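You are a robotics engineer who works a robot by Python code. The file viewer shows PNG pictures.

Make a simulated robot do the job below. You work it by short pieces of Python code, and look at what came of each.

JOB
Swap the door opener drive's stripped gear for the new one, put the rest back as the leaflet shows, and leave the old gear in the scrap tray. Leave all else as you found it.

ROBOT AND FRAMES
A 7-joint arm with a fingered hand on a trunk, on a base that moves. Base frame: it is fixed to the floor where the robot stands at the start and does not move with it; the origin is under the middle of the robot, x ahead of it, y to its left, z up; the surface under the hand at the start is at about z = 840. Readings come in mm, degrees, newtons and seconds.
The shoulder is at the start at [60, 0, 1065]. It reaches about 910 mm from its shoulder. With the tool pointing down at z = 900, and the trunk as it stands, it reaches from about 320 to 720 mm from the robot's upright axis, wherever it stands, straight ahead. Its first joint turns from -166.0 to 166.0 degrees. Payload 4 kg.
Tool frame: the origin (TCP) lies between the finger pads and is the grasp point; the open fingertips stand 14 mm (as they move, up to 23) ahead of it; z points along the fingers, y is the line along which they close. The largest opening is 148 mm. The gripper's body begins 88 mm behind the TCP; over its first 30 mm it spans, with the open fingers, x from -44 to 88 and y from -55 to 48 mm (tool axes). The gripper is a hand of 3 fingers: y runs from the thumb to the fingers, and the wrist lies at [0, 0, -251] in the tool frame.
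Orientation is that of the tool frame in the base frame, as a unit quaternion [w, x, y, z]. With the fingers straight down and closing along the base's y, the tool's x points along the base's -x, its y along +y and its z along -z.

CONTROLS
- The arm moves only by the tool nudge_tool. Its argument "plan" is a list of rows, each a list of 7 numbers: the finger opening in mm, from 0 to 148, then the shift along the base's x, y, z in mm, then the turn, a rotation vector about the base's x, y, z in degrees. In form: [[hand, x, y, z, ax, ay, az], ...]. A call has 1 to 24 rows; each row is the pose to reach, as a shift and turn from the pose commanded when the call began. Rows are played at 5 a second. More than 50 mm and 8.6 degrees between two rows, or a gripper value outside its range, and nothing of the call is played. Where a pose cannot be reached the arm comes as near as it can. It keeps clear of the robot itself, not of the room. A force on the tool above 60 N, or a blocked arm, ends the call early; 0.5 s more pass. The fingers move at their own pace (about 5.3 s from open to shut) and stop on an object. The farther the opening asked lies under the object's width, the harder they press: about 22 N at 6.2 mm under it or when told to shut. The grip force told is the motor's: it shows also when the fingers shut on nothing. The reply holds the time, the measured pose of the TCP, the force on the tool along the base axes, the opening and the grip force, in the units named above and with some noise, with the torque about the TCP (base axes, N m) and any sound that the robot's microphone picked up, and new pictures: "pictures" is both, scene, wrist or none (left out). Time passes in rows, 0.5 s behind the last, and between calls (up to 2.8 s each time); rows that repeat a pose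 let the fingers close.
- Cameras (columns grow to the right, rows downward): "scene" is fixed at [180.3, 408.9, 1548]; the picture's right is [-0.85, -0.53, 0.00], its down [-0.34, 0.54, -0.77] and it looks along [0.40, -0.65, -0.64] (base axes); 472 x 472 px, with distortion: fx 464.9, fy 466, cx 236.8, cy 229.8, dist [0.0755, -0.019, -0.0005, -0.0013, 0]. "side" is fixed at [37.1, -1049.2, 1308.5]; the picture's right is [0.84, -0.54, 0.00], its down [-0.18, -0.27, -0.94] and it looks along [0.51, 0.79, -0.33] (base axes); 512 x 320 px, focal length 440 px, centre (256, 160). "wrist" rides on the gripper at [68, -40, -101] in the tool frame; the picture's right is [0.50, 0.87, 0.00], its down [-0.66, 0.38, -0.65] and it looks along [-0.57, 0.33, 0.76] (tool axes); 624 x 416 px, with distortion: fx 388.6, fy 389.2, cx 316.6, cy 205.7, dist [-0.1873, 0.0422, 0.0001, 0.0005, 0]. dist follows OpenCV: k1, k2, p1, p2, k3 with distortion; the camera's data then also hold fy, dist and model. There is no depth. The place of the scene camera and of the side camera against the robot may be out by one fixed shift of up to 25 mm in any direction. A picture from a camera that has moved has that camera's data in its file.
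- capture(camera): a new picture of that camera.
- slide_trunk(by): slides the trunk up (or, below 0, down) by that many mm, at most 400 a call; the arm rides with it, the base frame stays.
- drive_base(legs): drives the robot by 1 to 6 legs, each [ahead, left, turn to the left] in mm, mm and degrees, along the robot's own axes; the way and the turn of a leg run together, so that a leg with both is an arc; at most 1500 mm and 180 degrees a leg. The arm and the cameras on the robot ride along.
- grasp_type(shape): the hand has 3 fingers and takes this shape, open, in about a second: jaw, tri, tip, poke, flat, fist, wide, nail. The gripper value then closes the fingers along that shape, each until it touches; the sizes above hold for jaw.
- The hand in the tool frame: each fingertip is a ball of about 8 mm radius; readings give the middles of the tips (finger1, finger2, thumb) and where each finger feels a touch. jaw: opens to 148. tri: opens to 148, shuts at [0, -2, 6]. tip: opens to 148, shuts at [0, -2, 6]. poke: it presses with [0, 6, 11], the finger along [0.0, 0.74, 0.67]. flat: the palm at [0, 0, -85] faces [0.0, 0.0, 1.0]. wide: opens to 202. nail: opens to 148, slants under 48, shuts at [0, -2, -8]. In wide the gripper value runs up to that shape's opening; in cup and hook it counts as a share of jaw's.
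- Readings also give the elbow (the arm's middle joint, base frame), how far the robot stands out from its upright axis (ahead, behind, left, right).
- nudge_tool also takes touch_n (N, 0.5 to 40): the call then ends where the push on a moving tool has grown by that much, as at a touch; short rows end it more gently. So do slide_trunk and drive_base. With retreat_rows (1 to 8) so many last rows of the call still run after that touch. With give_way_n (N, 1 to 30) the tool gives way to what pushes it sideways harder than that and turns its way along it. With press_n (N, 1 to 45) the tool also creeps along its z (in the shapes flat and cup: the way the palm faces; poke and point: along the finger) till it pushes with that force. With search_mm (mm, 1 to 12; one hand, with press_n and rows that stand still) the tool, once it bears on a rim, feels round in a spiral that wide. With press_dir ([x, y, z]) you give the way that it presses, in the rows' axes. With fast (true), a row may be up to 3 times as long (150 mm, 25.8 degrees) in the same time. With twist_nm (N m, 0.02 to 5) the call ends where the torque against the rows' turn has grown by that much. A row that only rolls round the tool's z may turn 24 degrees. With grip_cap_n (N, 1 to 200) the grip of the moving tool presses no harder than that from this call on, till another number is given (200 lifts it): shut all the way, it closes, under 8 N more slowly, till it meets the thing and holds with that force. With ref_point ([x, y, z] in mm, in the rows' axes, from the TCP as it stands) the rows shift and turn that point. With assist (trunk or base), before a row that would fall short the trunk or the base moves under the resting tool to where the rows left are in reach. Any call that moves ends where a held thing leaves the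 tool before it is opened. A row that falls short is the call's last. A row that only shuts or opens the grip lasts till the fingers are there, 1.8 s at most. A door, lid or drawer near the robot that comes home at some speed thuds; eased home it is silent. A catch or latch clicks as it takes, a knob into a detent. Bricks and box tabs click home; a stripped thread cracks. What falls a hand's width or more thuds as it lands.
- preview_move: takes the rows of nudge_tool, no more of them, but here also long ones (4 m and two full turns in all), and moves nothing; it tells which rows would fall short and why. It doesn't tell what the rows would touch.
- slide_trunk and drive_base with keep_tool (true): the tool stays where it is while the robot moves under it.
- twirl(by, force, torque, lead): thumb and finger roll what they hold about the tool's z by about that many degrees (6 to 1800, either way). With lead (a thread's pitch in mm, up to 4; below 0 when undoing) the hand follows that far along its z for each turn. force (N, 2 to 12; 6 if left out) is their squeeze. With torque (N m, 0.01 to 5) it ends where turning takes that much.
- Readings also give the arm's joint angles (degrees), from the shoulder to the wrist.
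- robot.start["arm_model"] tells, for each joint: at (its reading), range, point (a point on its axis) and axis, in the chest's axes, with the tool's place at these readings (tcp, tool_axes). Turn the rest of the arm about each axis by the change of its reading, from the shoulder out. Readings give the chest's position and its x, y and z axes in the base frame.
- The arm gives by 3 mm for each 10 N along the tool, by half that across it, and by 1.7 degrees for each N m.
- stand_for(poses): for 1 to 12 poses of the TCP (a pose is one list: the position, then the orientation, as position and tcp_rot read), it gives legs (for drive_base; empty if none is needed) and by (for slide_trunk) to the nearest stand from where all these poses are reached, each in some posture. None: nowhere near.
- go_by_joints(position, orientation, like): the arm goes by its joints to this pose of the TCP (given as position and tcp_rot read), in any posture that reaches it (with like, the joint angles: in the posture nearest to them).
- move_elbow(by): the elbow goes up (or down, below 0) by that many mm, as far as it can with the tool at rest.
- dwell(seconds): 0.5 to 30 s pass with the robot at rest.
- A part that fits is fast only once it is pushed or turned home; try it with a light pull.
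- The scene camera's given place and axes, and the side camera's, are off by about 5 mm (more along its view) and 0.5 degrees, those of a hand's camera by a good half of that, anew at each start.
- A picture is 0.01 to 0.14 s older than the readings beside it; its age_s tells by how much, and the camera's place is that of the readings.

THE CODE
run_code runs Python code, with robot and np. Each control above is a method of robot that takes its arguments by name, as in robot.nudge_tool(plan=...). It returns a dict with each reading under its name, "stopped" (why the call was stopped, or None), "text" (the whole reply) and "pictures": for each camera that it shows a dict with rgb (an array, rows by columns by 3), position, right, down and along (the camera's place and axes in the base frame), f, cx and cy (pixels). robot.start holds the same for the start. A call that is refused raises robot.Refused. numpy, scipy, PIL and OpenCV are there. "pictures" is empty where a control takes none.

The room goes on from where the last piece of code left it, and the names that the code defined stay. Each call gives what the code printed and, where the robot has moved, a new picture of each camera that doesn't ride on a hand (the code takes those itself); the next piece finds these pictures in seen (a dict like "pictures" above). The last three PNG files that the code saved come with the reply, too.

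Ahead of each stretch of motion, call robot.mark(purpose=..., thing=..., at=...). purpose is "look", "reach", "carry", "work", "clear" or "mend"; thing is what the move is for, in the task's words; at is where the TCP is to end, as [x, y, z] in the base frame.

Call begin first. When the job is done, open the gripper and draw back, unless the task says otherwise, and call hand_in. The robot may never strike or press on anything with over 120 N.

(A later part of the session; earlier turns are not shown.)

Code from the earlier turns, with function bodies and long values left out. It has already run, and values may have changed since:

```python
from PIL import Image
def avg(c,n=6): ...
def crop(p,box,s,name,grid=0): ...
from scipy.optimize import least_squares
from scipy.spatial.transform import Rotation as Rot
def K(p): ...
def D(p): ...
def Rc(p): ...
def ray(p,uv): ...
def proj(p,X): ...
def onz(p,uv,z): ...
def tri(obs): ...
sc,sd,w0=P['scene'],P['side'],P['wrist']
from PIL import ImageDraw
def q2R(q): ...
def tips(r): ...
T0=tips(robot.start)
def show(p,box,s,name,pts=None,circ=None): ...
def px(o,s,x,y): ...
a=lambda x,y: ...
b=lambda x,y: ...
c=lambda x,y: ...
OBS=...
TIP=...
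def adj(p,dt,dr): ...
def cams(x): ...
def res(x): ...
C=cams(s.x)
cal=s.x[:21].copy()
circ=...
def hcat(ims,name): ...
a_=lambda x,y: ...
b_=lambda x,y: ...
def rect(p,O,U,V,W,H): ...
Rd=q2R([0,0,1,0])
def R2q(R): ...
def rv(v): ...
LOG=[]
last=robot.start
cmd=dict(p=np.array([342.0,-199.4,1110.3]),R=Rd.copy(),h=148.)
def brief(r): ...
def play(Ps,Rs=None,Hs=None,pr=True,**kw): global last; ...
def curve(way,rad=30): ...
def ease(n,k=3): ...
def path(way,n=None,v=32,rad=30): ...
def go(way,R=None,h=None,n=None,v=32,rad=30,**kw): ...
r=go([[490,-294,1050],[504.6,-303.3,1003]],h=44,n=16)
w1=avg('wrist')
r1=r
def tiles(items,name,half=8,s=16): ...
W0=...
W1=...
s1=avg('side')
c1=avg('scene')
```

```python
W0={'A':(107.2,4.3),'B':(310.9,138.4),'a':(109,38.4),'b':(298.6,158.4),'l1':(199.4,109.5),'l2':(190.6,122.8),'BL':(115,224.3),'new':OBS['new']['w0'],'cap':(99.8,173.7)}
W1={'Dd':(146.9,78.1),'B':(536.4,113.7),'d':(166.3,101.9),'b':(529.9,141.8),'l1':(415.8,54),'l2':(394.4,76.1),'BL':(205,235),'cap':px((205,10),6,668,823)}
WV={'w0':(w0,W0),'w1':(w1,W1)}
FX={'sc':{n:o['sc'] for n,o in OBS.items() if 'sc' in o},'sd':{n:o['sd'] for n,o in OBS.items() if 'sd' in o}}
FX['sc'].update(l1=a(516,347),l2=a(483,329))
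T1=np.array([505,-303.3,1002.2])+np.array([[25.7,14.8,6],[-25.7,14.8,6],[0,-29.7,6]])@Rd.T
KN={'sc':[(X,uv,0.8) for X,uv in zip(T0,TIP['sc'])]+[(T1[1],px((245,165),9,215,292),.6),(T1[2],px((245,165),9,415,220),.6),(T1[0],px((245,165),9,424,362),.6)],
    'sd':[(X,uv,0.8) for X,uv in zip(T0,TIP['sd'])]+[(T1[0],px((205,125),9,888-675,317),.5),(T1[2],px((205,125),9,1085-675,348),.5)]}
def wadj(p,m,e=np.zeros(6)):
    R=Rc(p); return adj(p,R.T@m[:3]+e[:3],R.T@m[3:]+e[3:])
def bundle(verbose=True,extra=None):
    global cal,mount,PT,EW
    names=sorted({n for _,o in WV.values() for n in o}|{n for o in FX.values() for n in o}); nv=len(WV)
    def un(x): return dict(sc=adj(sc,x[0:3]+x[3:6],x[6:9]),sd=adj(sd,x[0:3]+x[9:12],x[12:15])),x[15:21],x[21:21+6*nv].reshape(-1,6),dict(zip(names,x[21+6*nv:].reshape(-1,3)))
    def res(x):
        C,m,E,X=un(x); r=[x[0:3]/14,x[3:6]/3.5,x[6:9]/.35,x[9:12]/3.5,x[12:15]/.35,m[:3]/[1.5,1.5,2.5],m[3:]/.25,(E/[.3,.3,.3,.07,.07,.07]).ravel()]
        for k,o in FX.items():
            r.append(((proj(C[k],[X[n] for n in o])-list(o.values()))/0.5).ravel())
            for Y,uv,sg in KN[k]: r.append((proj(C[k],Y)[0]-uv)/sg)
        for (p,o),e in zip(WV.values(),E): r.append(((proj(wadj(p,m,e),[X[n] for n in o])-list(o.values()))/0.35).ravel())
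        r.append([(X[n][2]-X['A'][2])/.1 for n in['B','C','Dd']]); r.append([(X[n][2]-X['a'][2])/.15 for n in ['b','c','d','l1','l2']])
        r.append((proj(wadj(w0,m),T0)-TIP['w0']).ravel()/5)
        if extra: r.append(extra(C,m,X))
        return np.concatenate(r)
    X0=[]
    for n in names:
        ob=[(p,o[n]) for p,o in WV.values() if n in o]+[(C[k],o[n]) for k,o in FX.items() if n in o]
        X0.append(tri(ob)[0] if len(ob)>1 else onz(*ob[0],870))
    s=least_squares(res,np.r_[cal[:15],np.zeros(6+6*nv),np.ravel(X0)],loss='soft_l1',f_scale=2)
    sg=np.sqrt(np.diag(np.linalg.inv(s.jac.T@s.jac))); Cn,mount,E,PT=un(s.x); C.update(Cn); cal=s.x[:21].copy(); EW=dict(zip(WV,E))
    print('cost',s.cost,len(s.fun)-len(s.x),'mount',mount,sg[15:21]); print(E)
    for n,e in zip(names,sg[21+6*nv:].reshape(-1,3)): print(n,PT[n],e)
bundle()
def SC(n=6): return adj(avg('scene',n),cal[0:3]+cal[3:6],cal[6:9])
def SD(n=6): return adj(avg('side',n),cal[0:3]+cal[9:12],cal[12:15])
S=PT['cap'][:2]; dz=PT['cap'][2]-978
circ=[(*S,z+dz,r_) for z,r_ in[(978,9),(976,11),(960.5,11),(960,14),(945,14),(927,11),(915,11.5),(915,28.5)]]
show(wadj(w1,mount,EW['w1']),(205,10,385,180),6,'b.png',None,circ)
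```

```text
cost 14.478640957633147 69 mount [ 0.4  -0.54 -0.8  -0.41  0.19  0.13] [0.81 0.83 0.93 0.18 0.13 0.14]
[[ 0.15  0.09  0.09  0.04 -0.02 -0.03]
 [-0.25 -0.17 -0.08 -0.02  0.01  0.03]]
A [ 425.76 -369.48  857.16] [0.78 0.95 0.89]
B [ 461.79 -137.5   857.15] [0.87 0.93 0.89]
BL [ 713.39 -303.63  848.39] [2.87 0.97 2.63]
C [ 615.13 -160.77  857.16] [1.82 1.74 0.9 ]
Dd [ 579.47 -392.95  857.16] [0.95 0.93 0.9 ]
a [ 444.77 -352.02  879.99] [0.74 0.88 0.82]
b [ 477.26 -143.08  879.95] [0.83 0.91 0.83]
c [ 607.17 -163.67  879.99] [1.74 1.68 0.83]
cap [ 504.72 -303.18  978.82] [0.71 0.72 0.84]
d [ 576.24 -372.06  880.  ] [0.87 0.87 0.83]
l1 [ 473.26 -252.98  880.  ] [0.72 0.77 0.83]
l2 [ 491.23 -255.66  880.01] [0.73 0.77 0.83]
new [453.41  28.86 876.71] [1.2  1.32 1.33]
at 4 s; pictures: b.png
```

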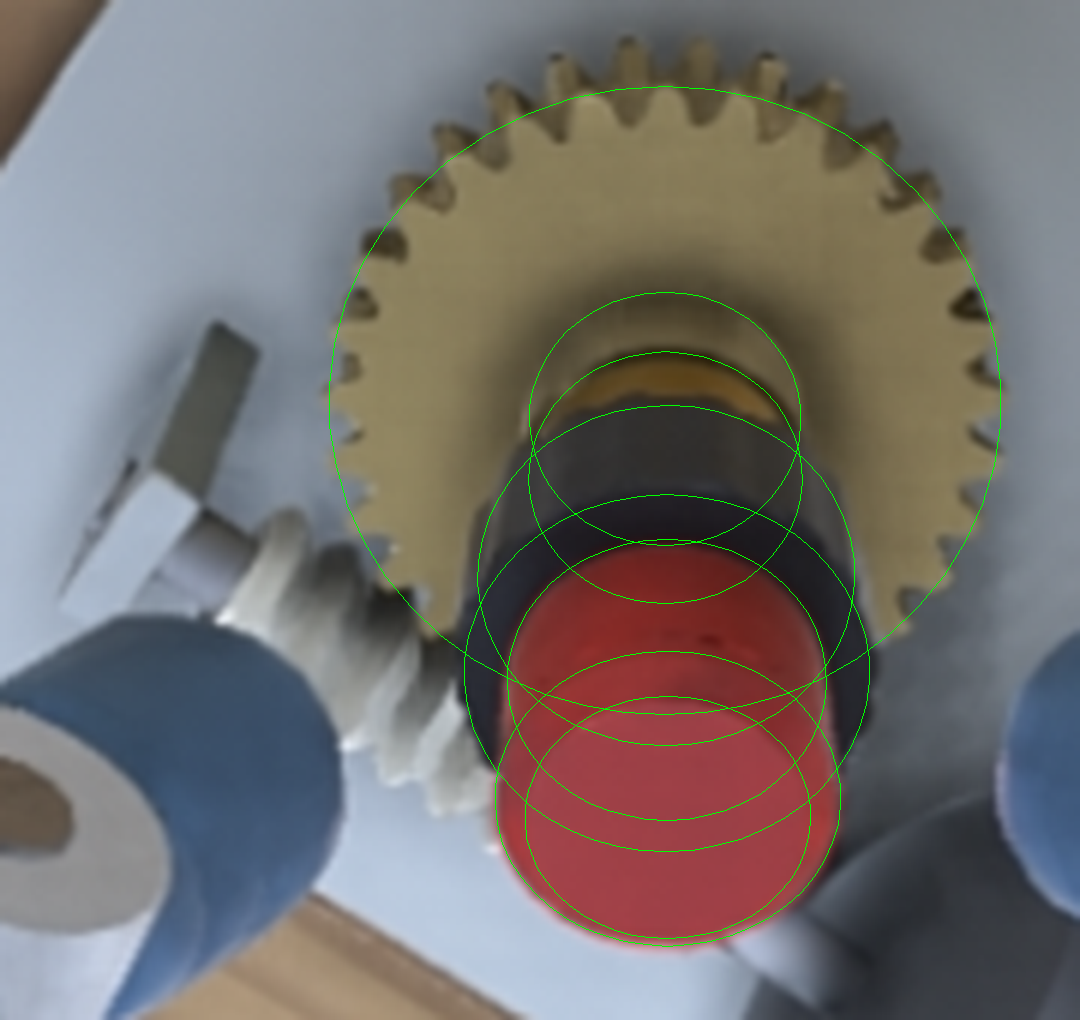

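```python
S=np.array([504.5,-303.2])
zs=[999,991,983,978.5,977.5,977.5,977.5,977.5]
r=play([[*S,z] for z in zs],None,[42,38,34,30,26,20,14,14])
w2=avg('wrist'); show(wadj(w2,mount),(160,60,470,330),3.5,'a.png',tips(r),circ[:3])
```

```text
stopped: None cmd [ 504.5 -303.2  977.5]
t: 6.4
position: [504.3, -303.7, 976.5]
tcp_rot: [0.0, -0.001, 1.0, 0.0]
wrist_force: [-0.5, 1.1, -0.2]
mean force: [-0.43, 0.67, 0.0]
moment: [0.01, -0.04, -0.01]
opening: 23.0
finger_force: 14.8
fingertips: [[14.2, 7.4, 3.9], [-12.7, 8.2, 3.7], [0.7, -17.2, 3.4]]
touch: [[9.0, 5.2, 4.4], [-8.7, 4.8, 4.2], [1.3, -10.8, 3.3]]
joint angles: [11.3, 40.4, -37.7, 77.0, 24.8, 70.9, -140.5]
joints allow a turn about the tool's z of: [330.0, -40.0]
chest position: [0.6, -1.0, 1065.3]
at 6 s; pictures: scene, side, a.png
```

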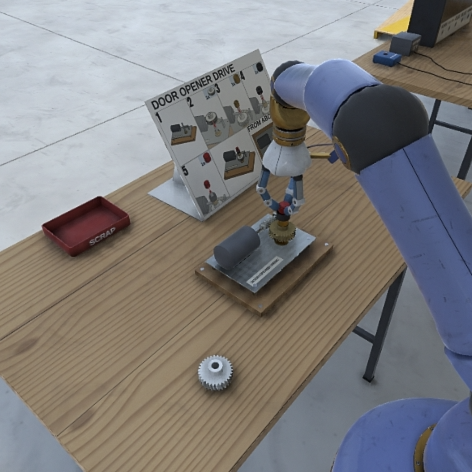

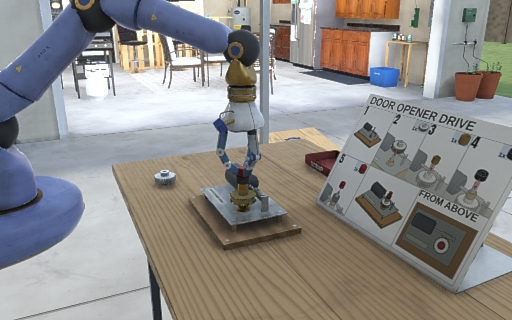

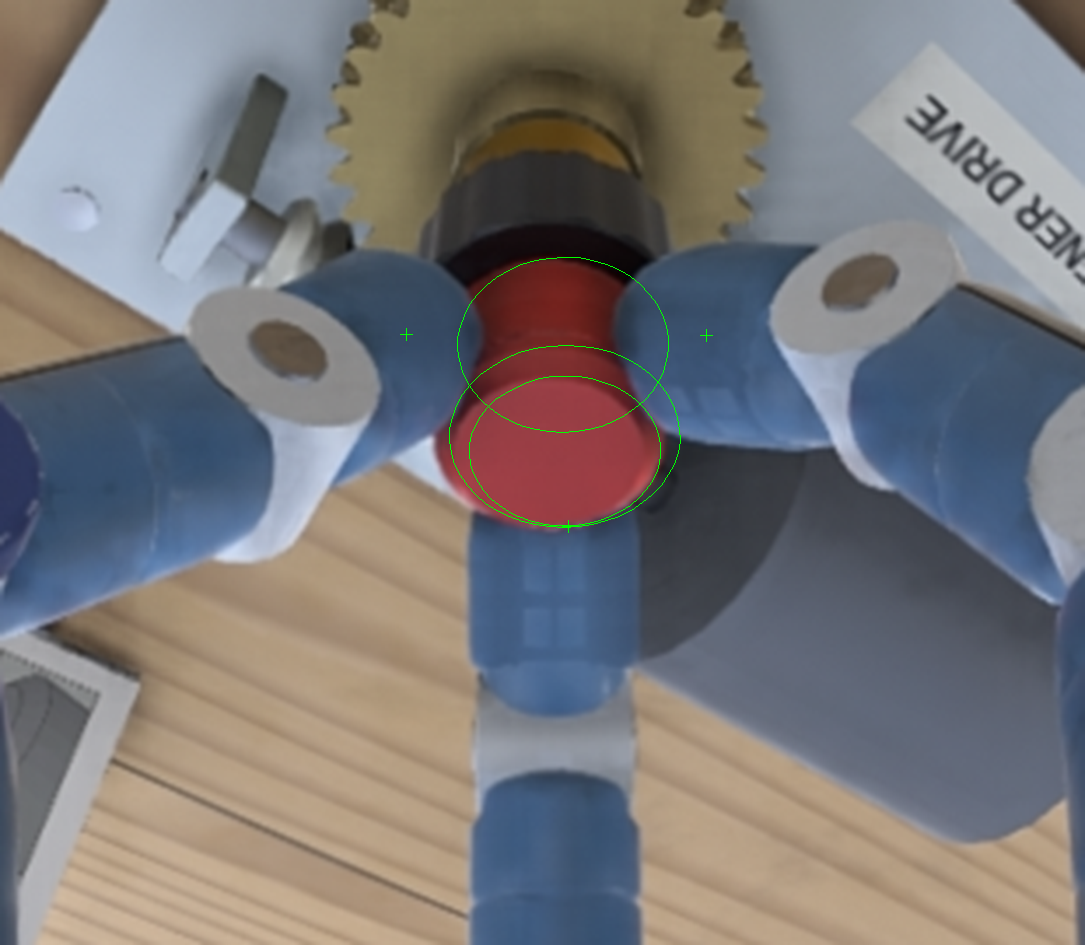

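```python
rcap=r
robot.mark(purpose='work',thing='red cap',at=[*S,1001])
r=play([[*S,z] for z in[979,981,984,988,992,997,1001]],touch_n=25)
w3=avg('wrist'); show(wadj(w3,mount),(160,30,470,300),3.5,'a.png',tips(r))
s3=SD(); hcat([show(SC(),(255,175,315,250),10,None),show(s3,(215,140,270,215),10,None)],'b.png')
```

```text
stopped: None cmd [ 504.5 -303.2 1001. ]
t: 8.3
position: [504.4, -302.1, 1001.5]
tcp_rot: [0.0, -0.001, 1.0, 0.0]
wrist_force: [-0.2, 0.0, 0.2]
moment: [-0.02, 0.02, 0.0]
opening: 22.2
finger_force: 15.6
fingertips: [[12.6, 7.7, 4.1], [-13.0, 6.8, 4.4], [-0.1, -17.3, 4.3]]
touch: [[8.4, 4.8, 4.8], [-9.5, 3.4, 4.6], [-0.3, -11.6, 5.4]]
joint angles: [11.4, 39.0, -37.9, 74.7, 23.7, 74.0, -139.5]
joints allow a turn about the tool's z of: [330.0, -40.0]
chest position: [0.4, -0.9, 1065.3]
heard: pop
at 8 s; pictures: scene, side, a.png, b.png
```

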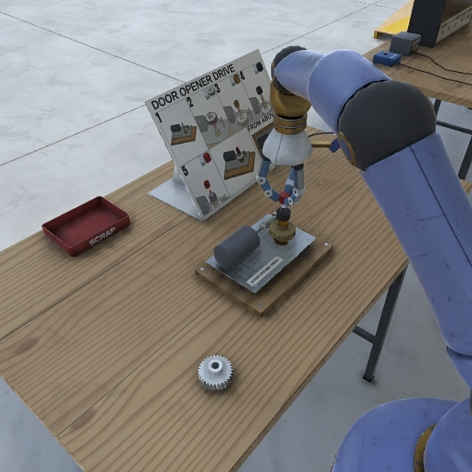

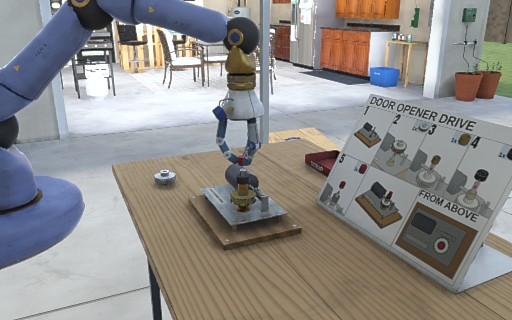

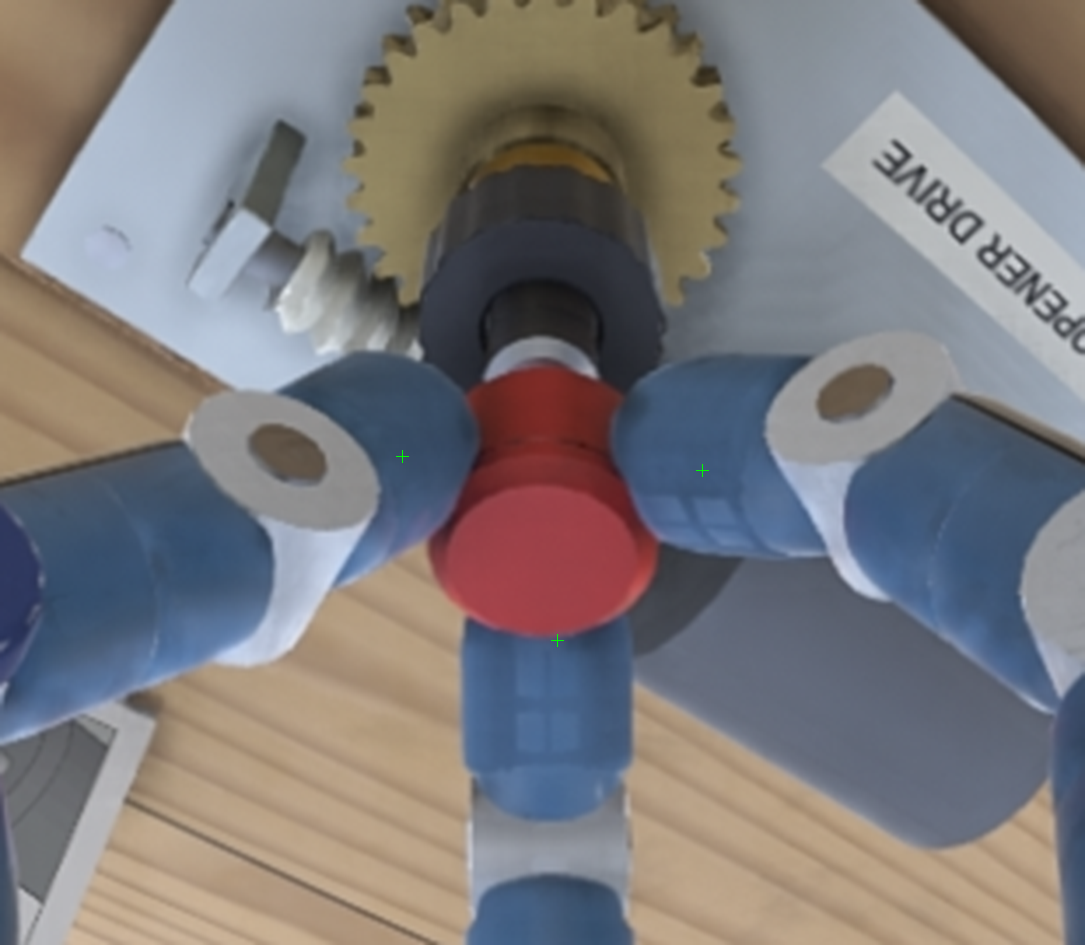

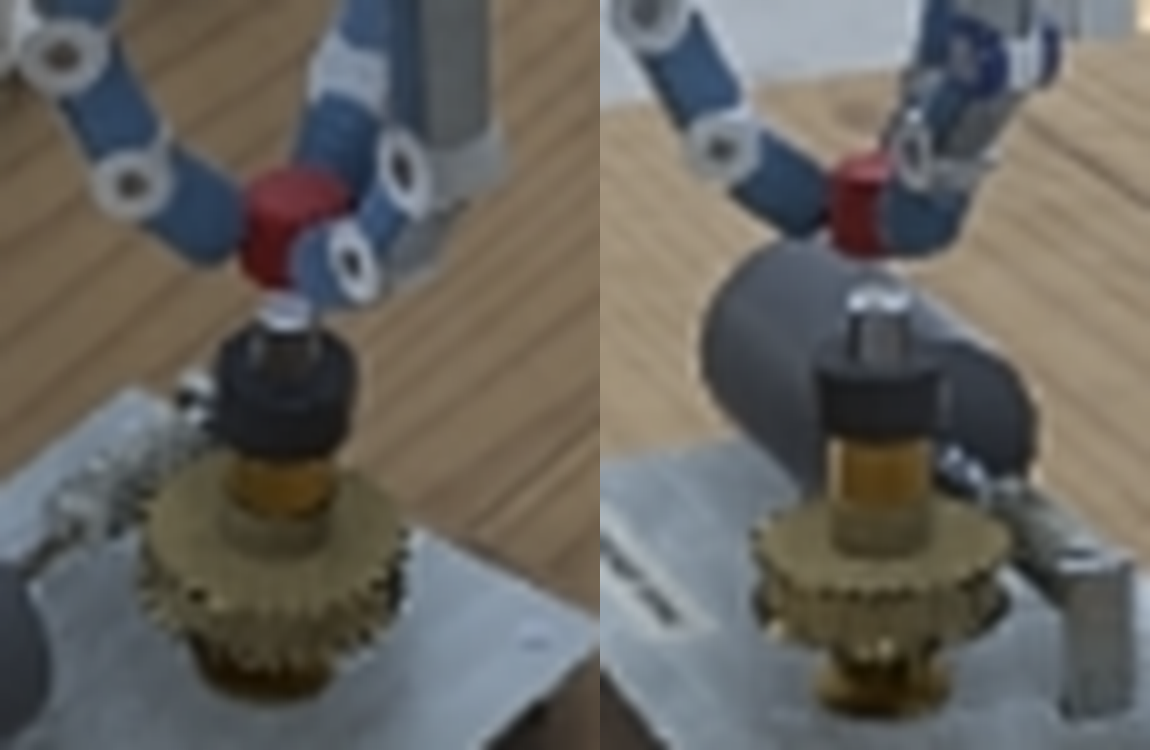

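```python
PC=np.array([478.,-448]); PK=np.array([418.,-439]); PS=np.array([358.,-425])
def prev(ps,R=None):
    w=[0,0,0] if R is None else np.degrees(Rot.from_matrix(R@cmd['R'].T).as_rotvec())
    print(robot.preview_move(plan=[[cmd['h'],*map(float,np.array(p)-cmd['p']),*map(float,w)] for p in ps])['text'])
for Pq in(PC,PK,PS): prev([[*Pq,950],[*Pq,855]])
robot.mark(purpose='carry',thing='red cap',at=[*PC,856])
r=go([[484,-420,995],[*PC,900],[*PC,864]],rad=70)
r=play([[*PC,z] for z in np.arange(862,851,-1.5)],touch_n=2.5)
w4=avg('wrist'); show(wadj(w4,mount),(0,0,624,416),2,'a.png',tips(r))
```

```text
every row is in reach
fingertips at the last pose, as now bent (base frame): [[465.0, -440.0, 851.0], [491.0, -441.0, 851.0], [478.0, -465.0, 850.0]]
every row is in reach
fingertips at the last pose, as now bent (base frame): [[405.0, -431.0, 851.0], [431.0, -432.0, 851.0], [418.0, -456.0, 850.0]]
every row is in reach
fingertips at the last pose, as now bent (base frame): [[345.0, -417.0, 851.0], [371.0, -418.0, 851.0], [358.0, -442.0, 850.0]]
stopped: None cmd [ 478. -448.  864.]
t: 10.9
position: [476.4, -448.5, 863.6]
tcp_rot: [0.0, -0.001, 1.0, 0.0]
wrist_force: [0.9, -0.4, 0.4]
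moment: [0.02, 0.02, 0.0]
opening: 22.1
finger_force: 15.6
fingertips: [[14.4, 6.8, 5.4], [-12.7, 7.0, 4.8], [-0.1, -17.3, 4.3]]
touch: [[9.2, 5.2, 4.4], [-8.9, 3.7, 4.6], [-0.1, -11.9, 4.6]]
joint angles: [31.9, 61.4, -33.8, 57.1, 31.4, 69.5, -151.8]
joints allow a turn about the tool's z of: [330.0, -40.0]
chest position: [0.4, -1.0, 1064.9]
stopped: stopped in row 8: the force on the tool changed by as much as was asked; the commanded pose now lies on the row's line, as far along as the tool got cmd [ 477.7 -448.1  855.9]
t: 12.9
position: [477.7, -448.1, 855.9]
tcp_rot: [0.0, -0.001, 1.0, 0.0]
wrist_force: [1.1, 0.5, 1.0]
moment: [0.04, -0.01, 0.04]
opening: 22.1
finger_force: 18.7
fingertips: [[13.2, 7.7, 4.3], [-13.3, 6.8, 4.1], [0.3, -16.8, 4.0]]
touch: [[8.9, 5.7, 5.0], [-8.9, 3.7, 4.7], [0.6, -11.7, 4.8]]
joint angles: [32.0, 61.9, -33.4, 57.4, 31.5, 68.4, -151.9]
joints allow a turn about the tool's z of: [330.0, -50.0]
chest position: [0.3, -0.9, 1064.9]
stopped in row 8: the force on the tool changed by as much as was asked; the commanded pose now lies on the row's line, as far along as the tool got
at 13 s; pictures: scene, side, a.png
```

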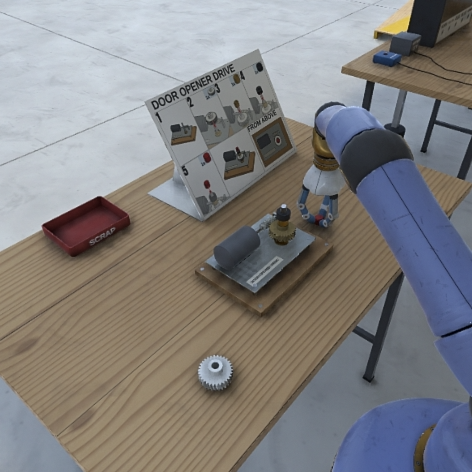

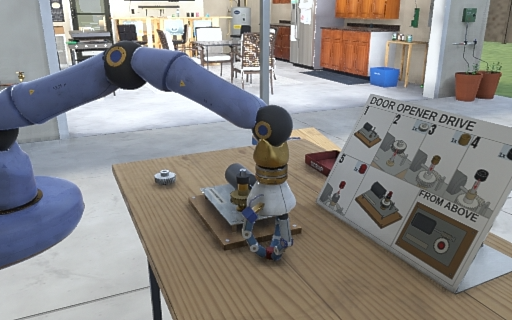

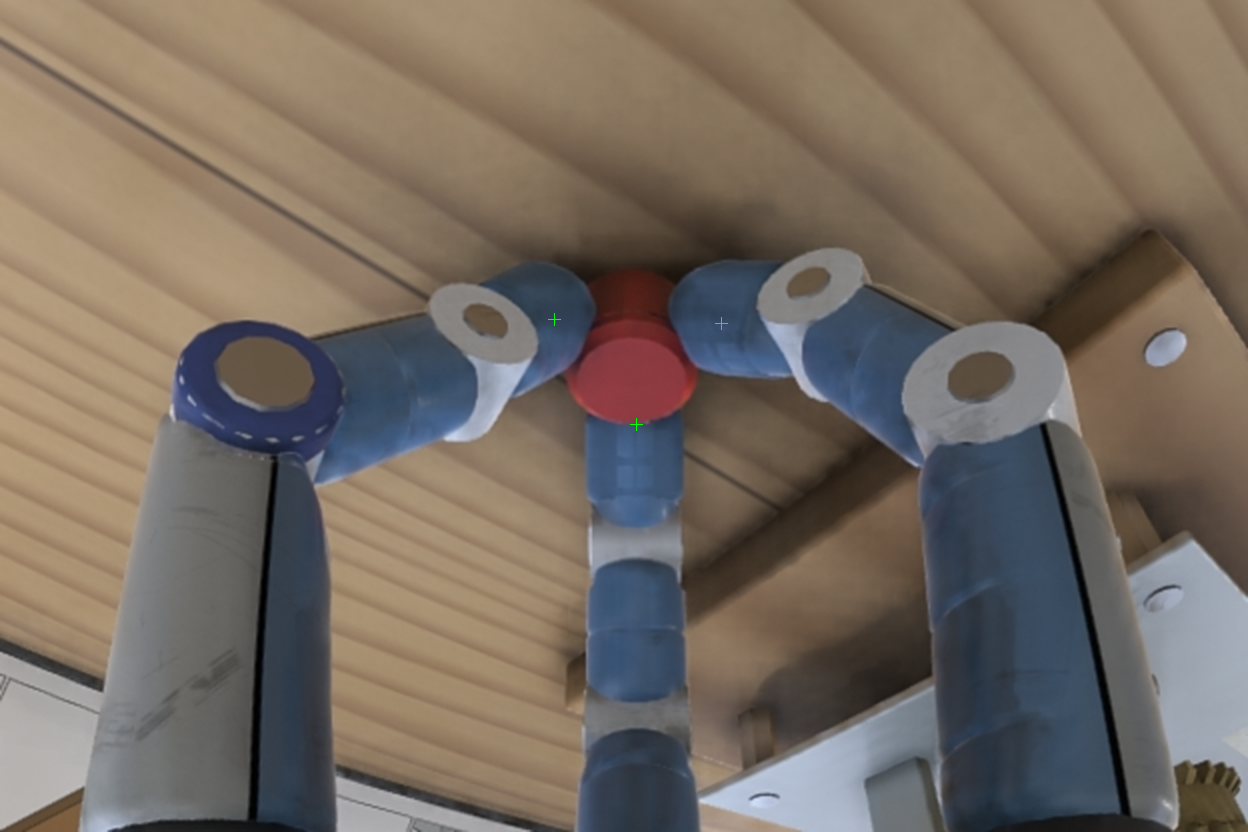

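```python
cmd['p'][:2]=PC; ZC=855.9
robot.mark(purpose='clear',thing='red cap',at=[*PC,880])
r=play([[*PC,855.9]]*3,None,[24,32,38],pr=False)
w5=avg('wrist',3)
robot.mark(purpose='reach',thing='black collar',at=[*S,959.5])
r=go([[*PC,960],[498,-340,1010],[*S,1005],[*S,975]],h=44,rad=50)
w6=avg('wrist')
hcat([show(wadj(w5,mount),(230,90,400,260),4,None),show(wadj(w6,mount),(230,70,400,240),4,None,None,[(504.7,-303.2,961,14.5),(504.7,-303.2,976,4)])],'a.png')
```

```text
stopped: None cmd [ 504.5 -303.2  975. ]
t: 17.4
position: [503.2, -302.8, 976.8]
tcp_rot: [0.0, -0.001, 1.0, 0.0]
wrist_force: [-0.4, -0.5, -0.1]
moment: [-0.01, 0.02, 0.04]
opening: 42.8
finger_force: 0.0
fingertips: [[25.8, 15.4, 6.6], [-26.6, 14.4, 6.5], [0.3, -29.9, 5.5]]
joint angles: [11.3, 40.5, -37.8, 77.2, 24.9, 70.6, -140.6]
joints allow a turn about the tool's z of: [330.0, -40.0]
chest position: [0.4, -0.9, 1065.3]
at 17 s; pictures: scene, side, a.png
```

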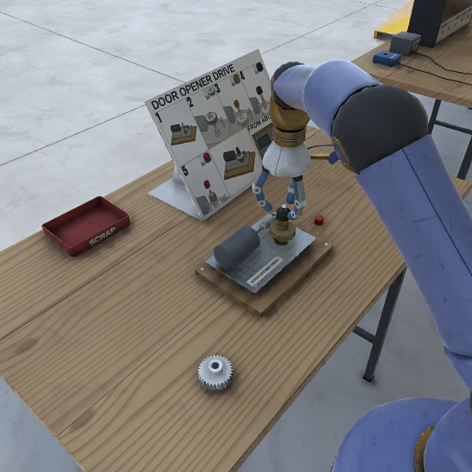

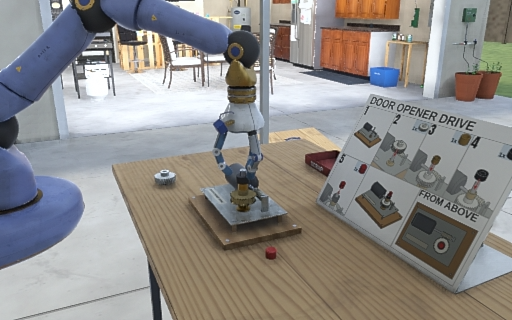

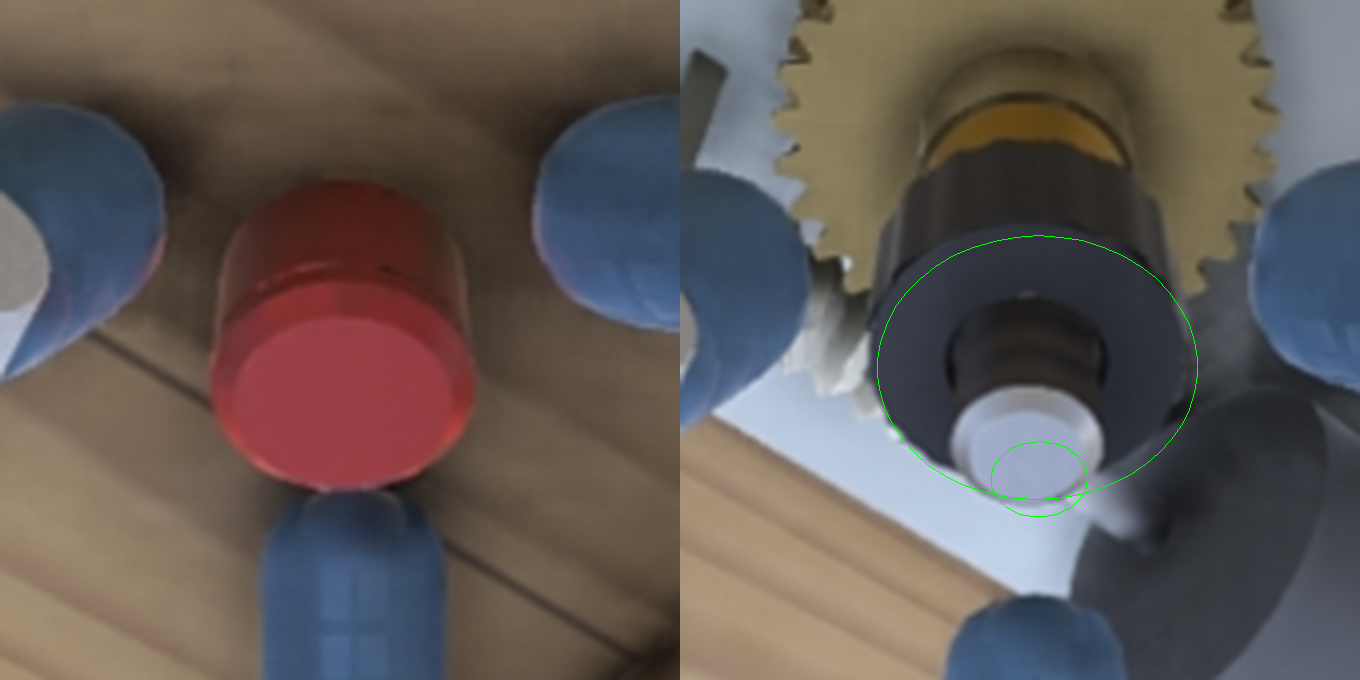

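```python
r=play([[*S,z] for z in[970,963,960,959.5,959.5,959.5]],None,[41,38,35,30,24,20]); rcol=r
w7=avg('wrist',3)
robot.mark(purpose='work',thing='black collar',at=[*S,998])
r=play([[*S,z] for z in[961,964,968,973,978,983,988,993,998]],touch_n=22)
w8=avg('wrist',3)
hcat([show(wadj(w7,mount),(230,70,400,240),4,None),show(wadj(w8,mount),(230,70,400,240),4,None)],'a.png')
hcat([show(SC(),(255,175,315,250),10,None),show(SD(),(215,140,270,215),10,None)],'b.png')
```

```text
stopped: None cmd [ 504.5 -303.2  959.5]
t: 19.2
position: [505.8, -303.1, 958.6]
tcp_rot: [0.0, -0.001, 1.0, 0.0]
wrist_force: [-0.3, 1.0, -0.3]
mean force: [-0.21, 0.67, -0.21]
moment: [0.02, 0.0, -0.04]
opening: 31.1
finger_force: 22.0
fingertips: [[17.7, 9.9, 4.1], [-15.5, 9.0, 3.2], [0.2, -21.6, 3.2]]
touch: [[10.9, 7.6, 3.7], [-11.8, 5.5, 4.1], [0.2, -16.4, 4.0]]
joint angles: [11.5, 41.4, -37.0, 78.5, 25.3, 68.5, -140.9]
joints allow a turn about the tool's z of: [330.0, -80.0]
chest position: [0.4, -0.9, 1065.3]
stopped: None cmd [ 504.5 -303.2  998. ]
t: 21.8
position: [504.8, -303.2, 997.2]
tcp_rot: [0.0, -0.001, 1.0, 0.0]
wrist_force: [1.0, 0.1, -0.1]
moment: [-0.01, 0.01, 0.0]
opening: 31.1
finger_force: 21.4
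fingertips: [[17.7, 9.9, 4.1], [-15.5, 9.0, 3.2], [0.2, -21.6, 3.2]]
touch: [[12.5, 7.0, 4.3], [-11.3, 6.7, 4.0], [0.6, -16.0, 3.5]]
joint angles: [11.8, 39.1, -37.4, 74.9, 23.5, 73.5, -139.5]
joints allow a turn about the tool's z of: [330.0, -40.0]
chest position: [0.4, -0.9, 1065.3]
at 22 s; pictures: scene, side, a.png, b.png
```

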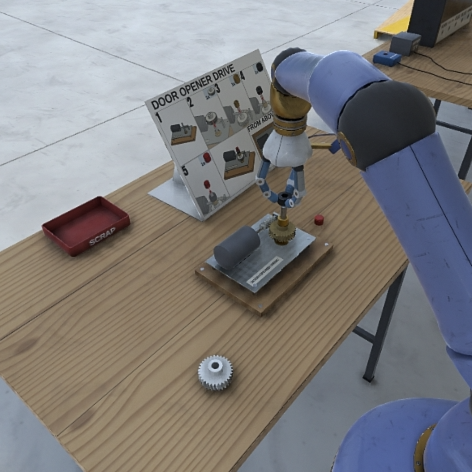

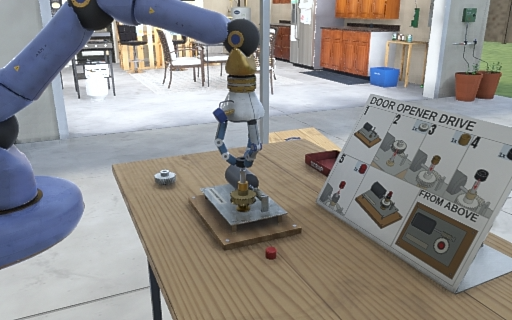

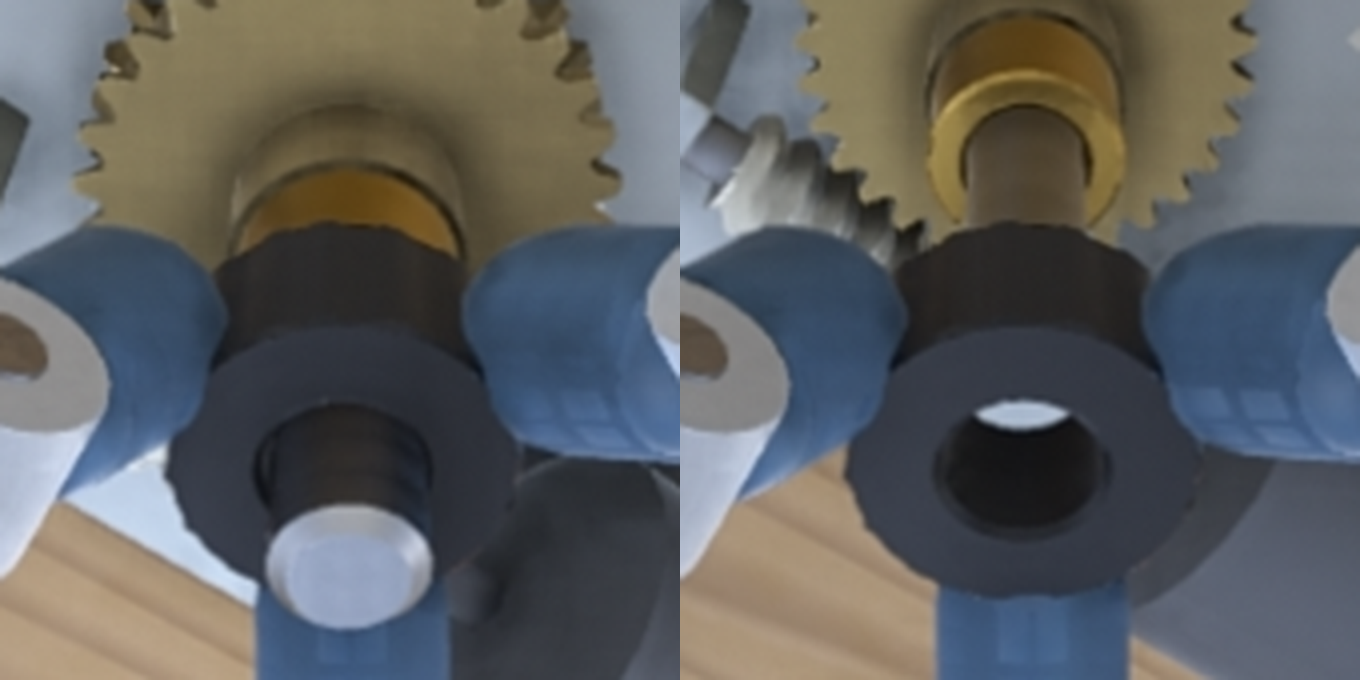

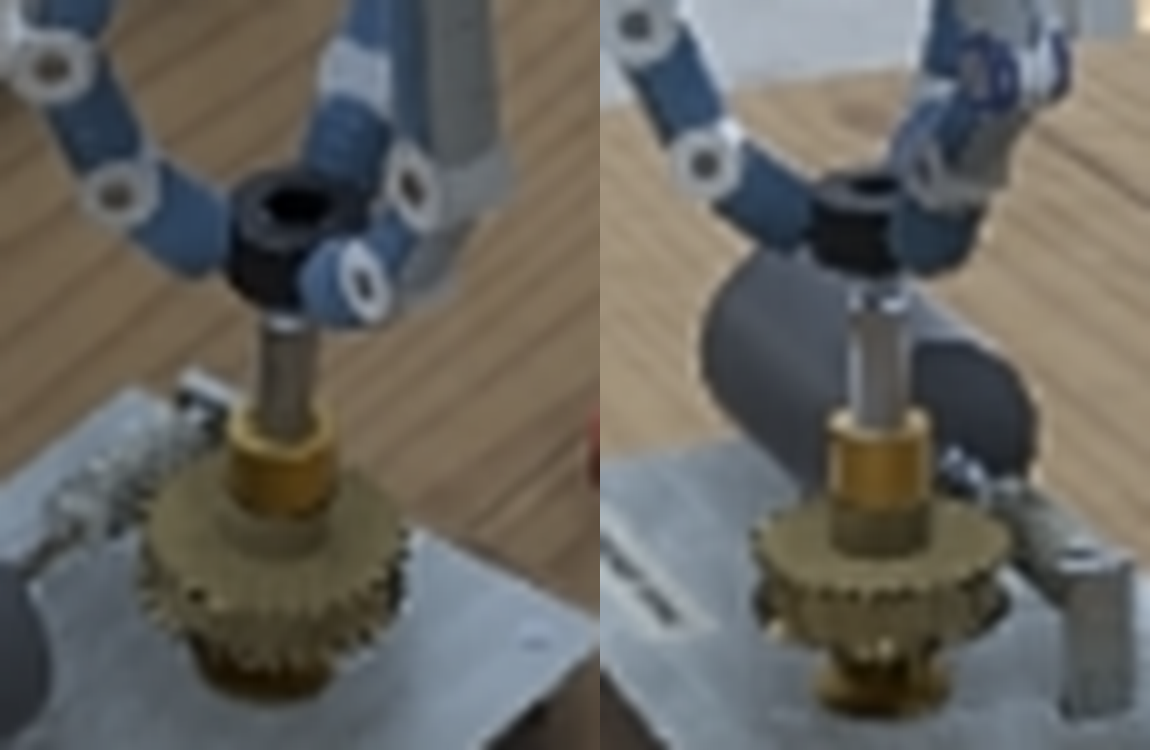

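```python
robot.mark(purpose='carry',thing='black collar',at=[*PK,855])
r=go([[435,-412,998],[*PK,900],[*PK,863]],rad=70,pr=False)
r=play([[*PK,z] for z in np.arange(861,850,-1.5)],touch_n=2.5); cmd['p'][:2]=PK
w9=avg('wrist',3); show(wadj(w9,mount),(0,0,624,416),1.5,'a.png')
```

```text
stopped: stopped in row 7: the force on the tool changed by as much as was asked; the commanded pose now lies on the row's line, as far along as the tool got cmd [ 419.3 -438.7  853.7]
t: 26.4
position: [419.3, -438.7, 853.7]
tcp_rot: [0.0, -0.001, 1.0, 0.0]
wrist_force: [0.2, 0.2, 0.6]
moment: [-0.02, 0.03, -0.04]
opening: 31.2
finger_force: 22.0
fingertips: [[17.7, 9.9, 4.1], [-15.5, 9.0, 3.2], [0.2, -21.6, 3.2]]
touch: [[12.6, 7.3, 3.2], [-11.5, 7.1, 3.5], [-0.3, -16.4, 4.3]]
joint angles: [31.5, 53.7, -33.3, 75.1, 30.7, 60.1, -159.3]
joints allow a turn about the tool's z of: [350.0, -60.0]
chest position: [0.3, -0.9, 1065.0]
stopped in row 7: the force on the tool changed by as much as was asked; the commanded pose now lies on the row's line, as far along as the tool got
at 26 s; pictures: scene, side, a.png
```

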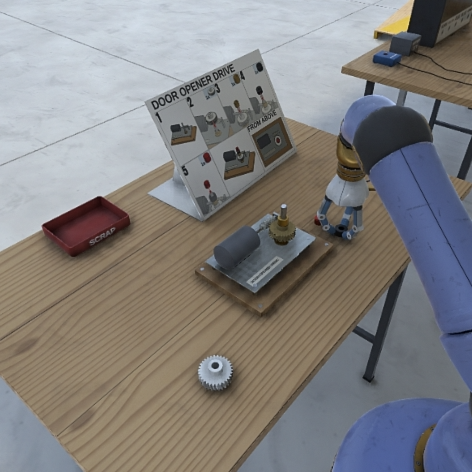

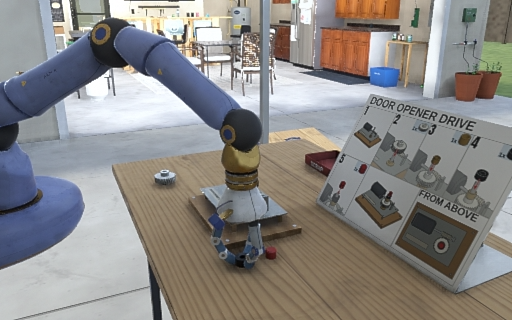

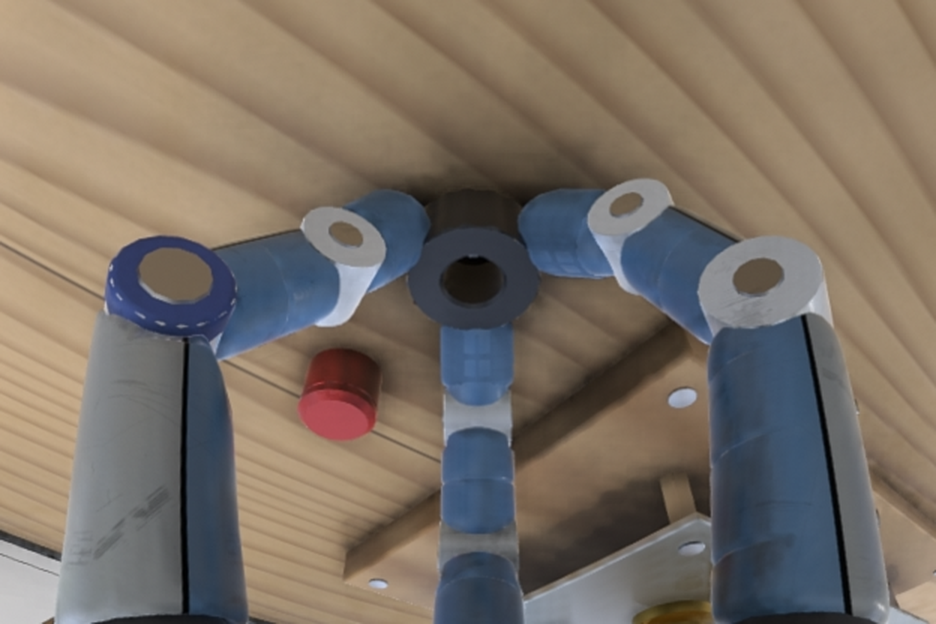

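```python
cmd['p'][2]=854.3; ZK=854.3; PS=np.array([366.,-384])
robot.mark(purpose='clear',thing='black collar',at=[*PK,880])
r=play([[*PK,854.3],[*PK,855],[*PK,855.5]],None,[31,39,45],pr=False); print(r['position'],r['wrist_force'])
w10=avg('wrist',3)
S=np.array([504.3,-302.85])
robot.mark(purpose='reach',thing='brass spacer',at=[*S,943])
r=go([[*PK,960],[482,-338,1010],[*S,1005],[*S,962]],h=40,rad=50)
w11=avg('wrist')
def atcmd(p):
    # wrist camera placed from the commanded pose (readings are noisy)
    q=dict(p); Mt=np.array([[0.5,0.866,0],[-0.6555,0.3785,-0.6535],[-0.566,0.3268,0.757]]) 
    for k,v in zip(['right','down','along'],Mt): q[k]=cmd['R']@v
    q['position']=cmd['p']+cmd['R']@np.array([68.4,-39.5,-101]); return wadj(q,mount)
w11c=atcmd(w11)
hcat([show(wadj(w10,mount),(230,90,400,260),4,None),show(w11c,(230,60,400,230),4,None,None,[(*S,944.5,11),(*S,927.5,11),(*S,916,12),(*S,973,5)])],'a.png')
```

```text
[416.6, -439.4, 854.8] [0.5, 0.0, -0.2]
stopped: None cmd [ 504.3  -302.85  962.  ]
t: 31.1
position: [504.4, -302.4, 961.7]
tcp_rot: [-0.001, -0.001, 1.0, 0.0]
wrist_force: [-0.3, -0.2, 0.2]
moment: [-0.01, 0.0, 0.0]
opening: 39.9
finger_force: 0.1
fingertips: [[23.9, 13.3, 6.7], [-24.5, 14.3, 6.4], [0.2, -28.5, 6.4]]
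joint angles: [11.5, 41.1, -36.8, 78.7, 25.0, 68.4, -140.7]
joints allow a turn about the tool's z of: [330.0, -80.0]
chest position: [-0.2, -0.4, 1066.1]
at 31 s; pictures: scene, side, a.png
```

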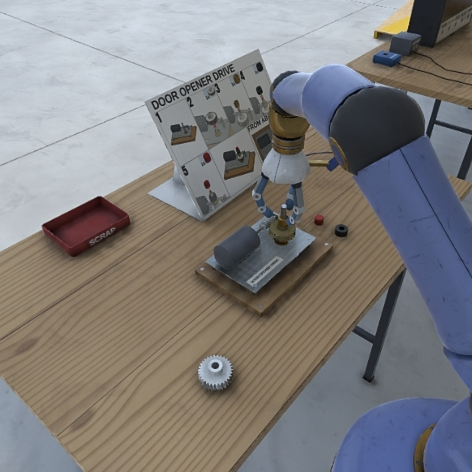

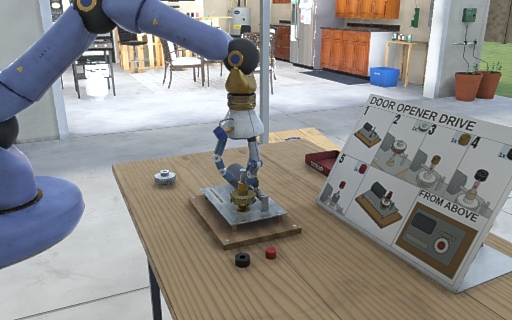

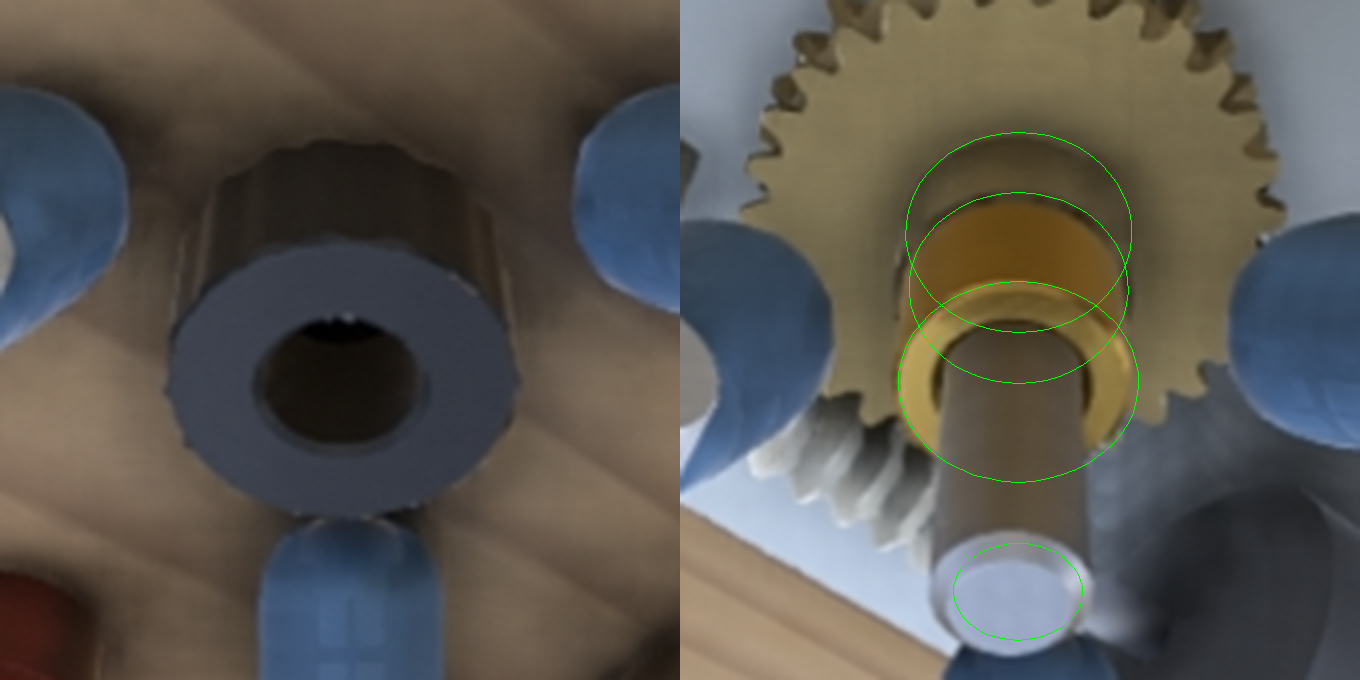

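```python
S=np.array([504.75,-303.55])
r=play([[*S,z] for z in[956,948,944,943,943,943,943]],None,[37,33,30,26,20,14,14]); rsp=r
w12=avg('wrist',3)
robot.mark(purpose='work',thing='brass spacer',at=[*S,998])
r=play([[*S,z] for z in[945,949,954,959,964,969,974,979,984,989,994,998]],touch_n=20)
w13=avg('wrist',3)
hcat([show(w12,(230,90,400,280),4,None),show(w13,(230,70,400,260),4,None)],'a.png')
hcat([show(SC(),(255,175,315,250),10,None),show(SD(),(215,140,270,215),10,None)],'b.png')
```

```text
stopped: None cmd [ 504.75 -303.55  943.  ]
t: 32.9
position: [504.2, -303.8, 942.4]
tcp_rot: [0.0, -0.001, 1.0, 0.0]
wrist_force: [0.3, -0.8, 0.0]
mean force: [-0.2, 0.17, -0.23]
moment: [0.0, 0.02, 0.01]
opening: 26.1
finger_force: 21.7
fingertips: [[13.3, 8.3, 2.1], [-13.4, 8.3, 2.9], [-0.4, -17.0, 3.5]]
touch: [[9.1, 5.3, 3.4], [-8.4, 5.3, 3.4], [0.8, -12.3, 4.0]]
joint angles: [12.0, 42.2, -35.9, 80.0, 25.5, 65.9, -141.2]
joints allow a turn about the tool's z of: [330.0, -80.0]
chest position: [-0.4, -0.6, 1066.0]
stopped: None cmd [ 504.75 -303.55  998.  ]
t: 35.8
position: [504.2, -303.3, 995.7]
tcp_rot: [0.0, -0.001, 1.0, 0.0]
wrist_force: [0.0, 0.1, -0.9]
moment: [0.0, 0.0, -0.02]
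opening: 26.1
finger_force: 22.4
fingertips: [[13.3, 8.3, 2.1], [-13.4, 8.3, 2.9], [-0.3, -15.2, 4.1]]
touch: [[9.2, 6.7, 3.0], [-8.0, 4.7, 2.7], [0.4, -11.8, 3.8]]
joint angles: [12.2, 38.9, -36.5, 75.2, 22.9, 73.1, -139.1]
joints allow a turn about the tool's z of: [330.0, -40.0]
chest position: [-0.4, -0.6, 1066.0]
at 36 s; pictures: scene, side, a.png, b.png
```

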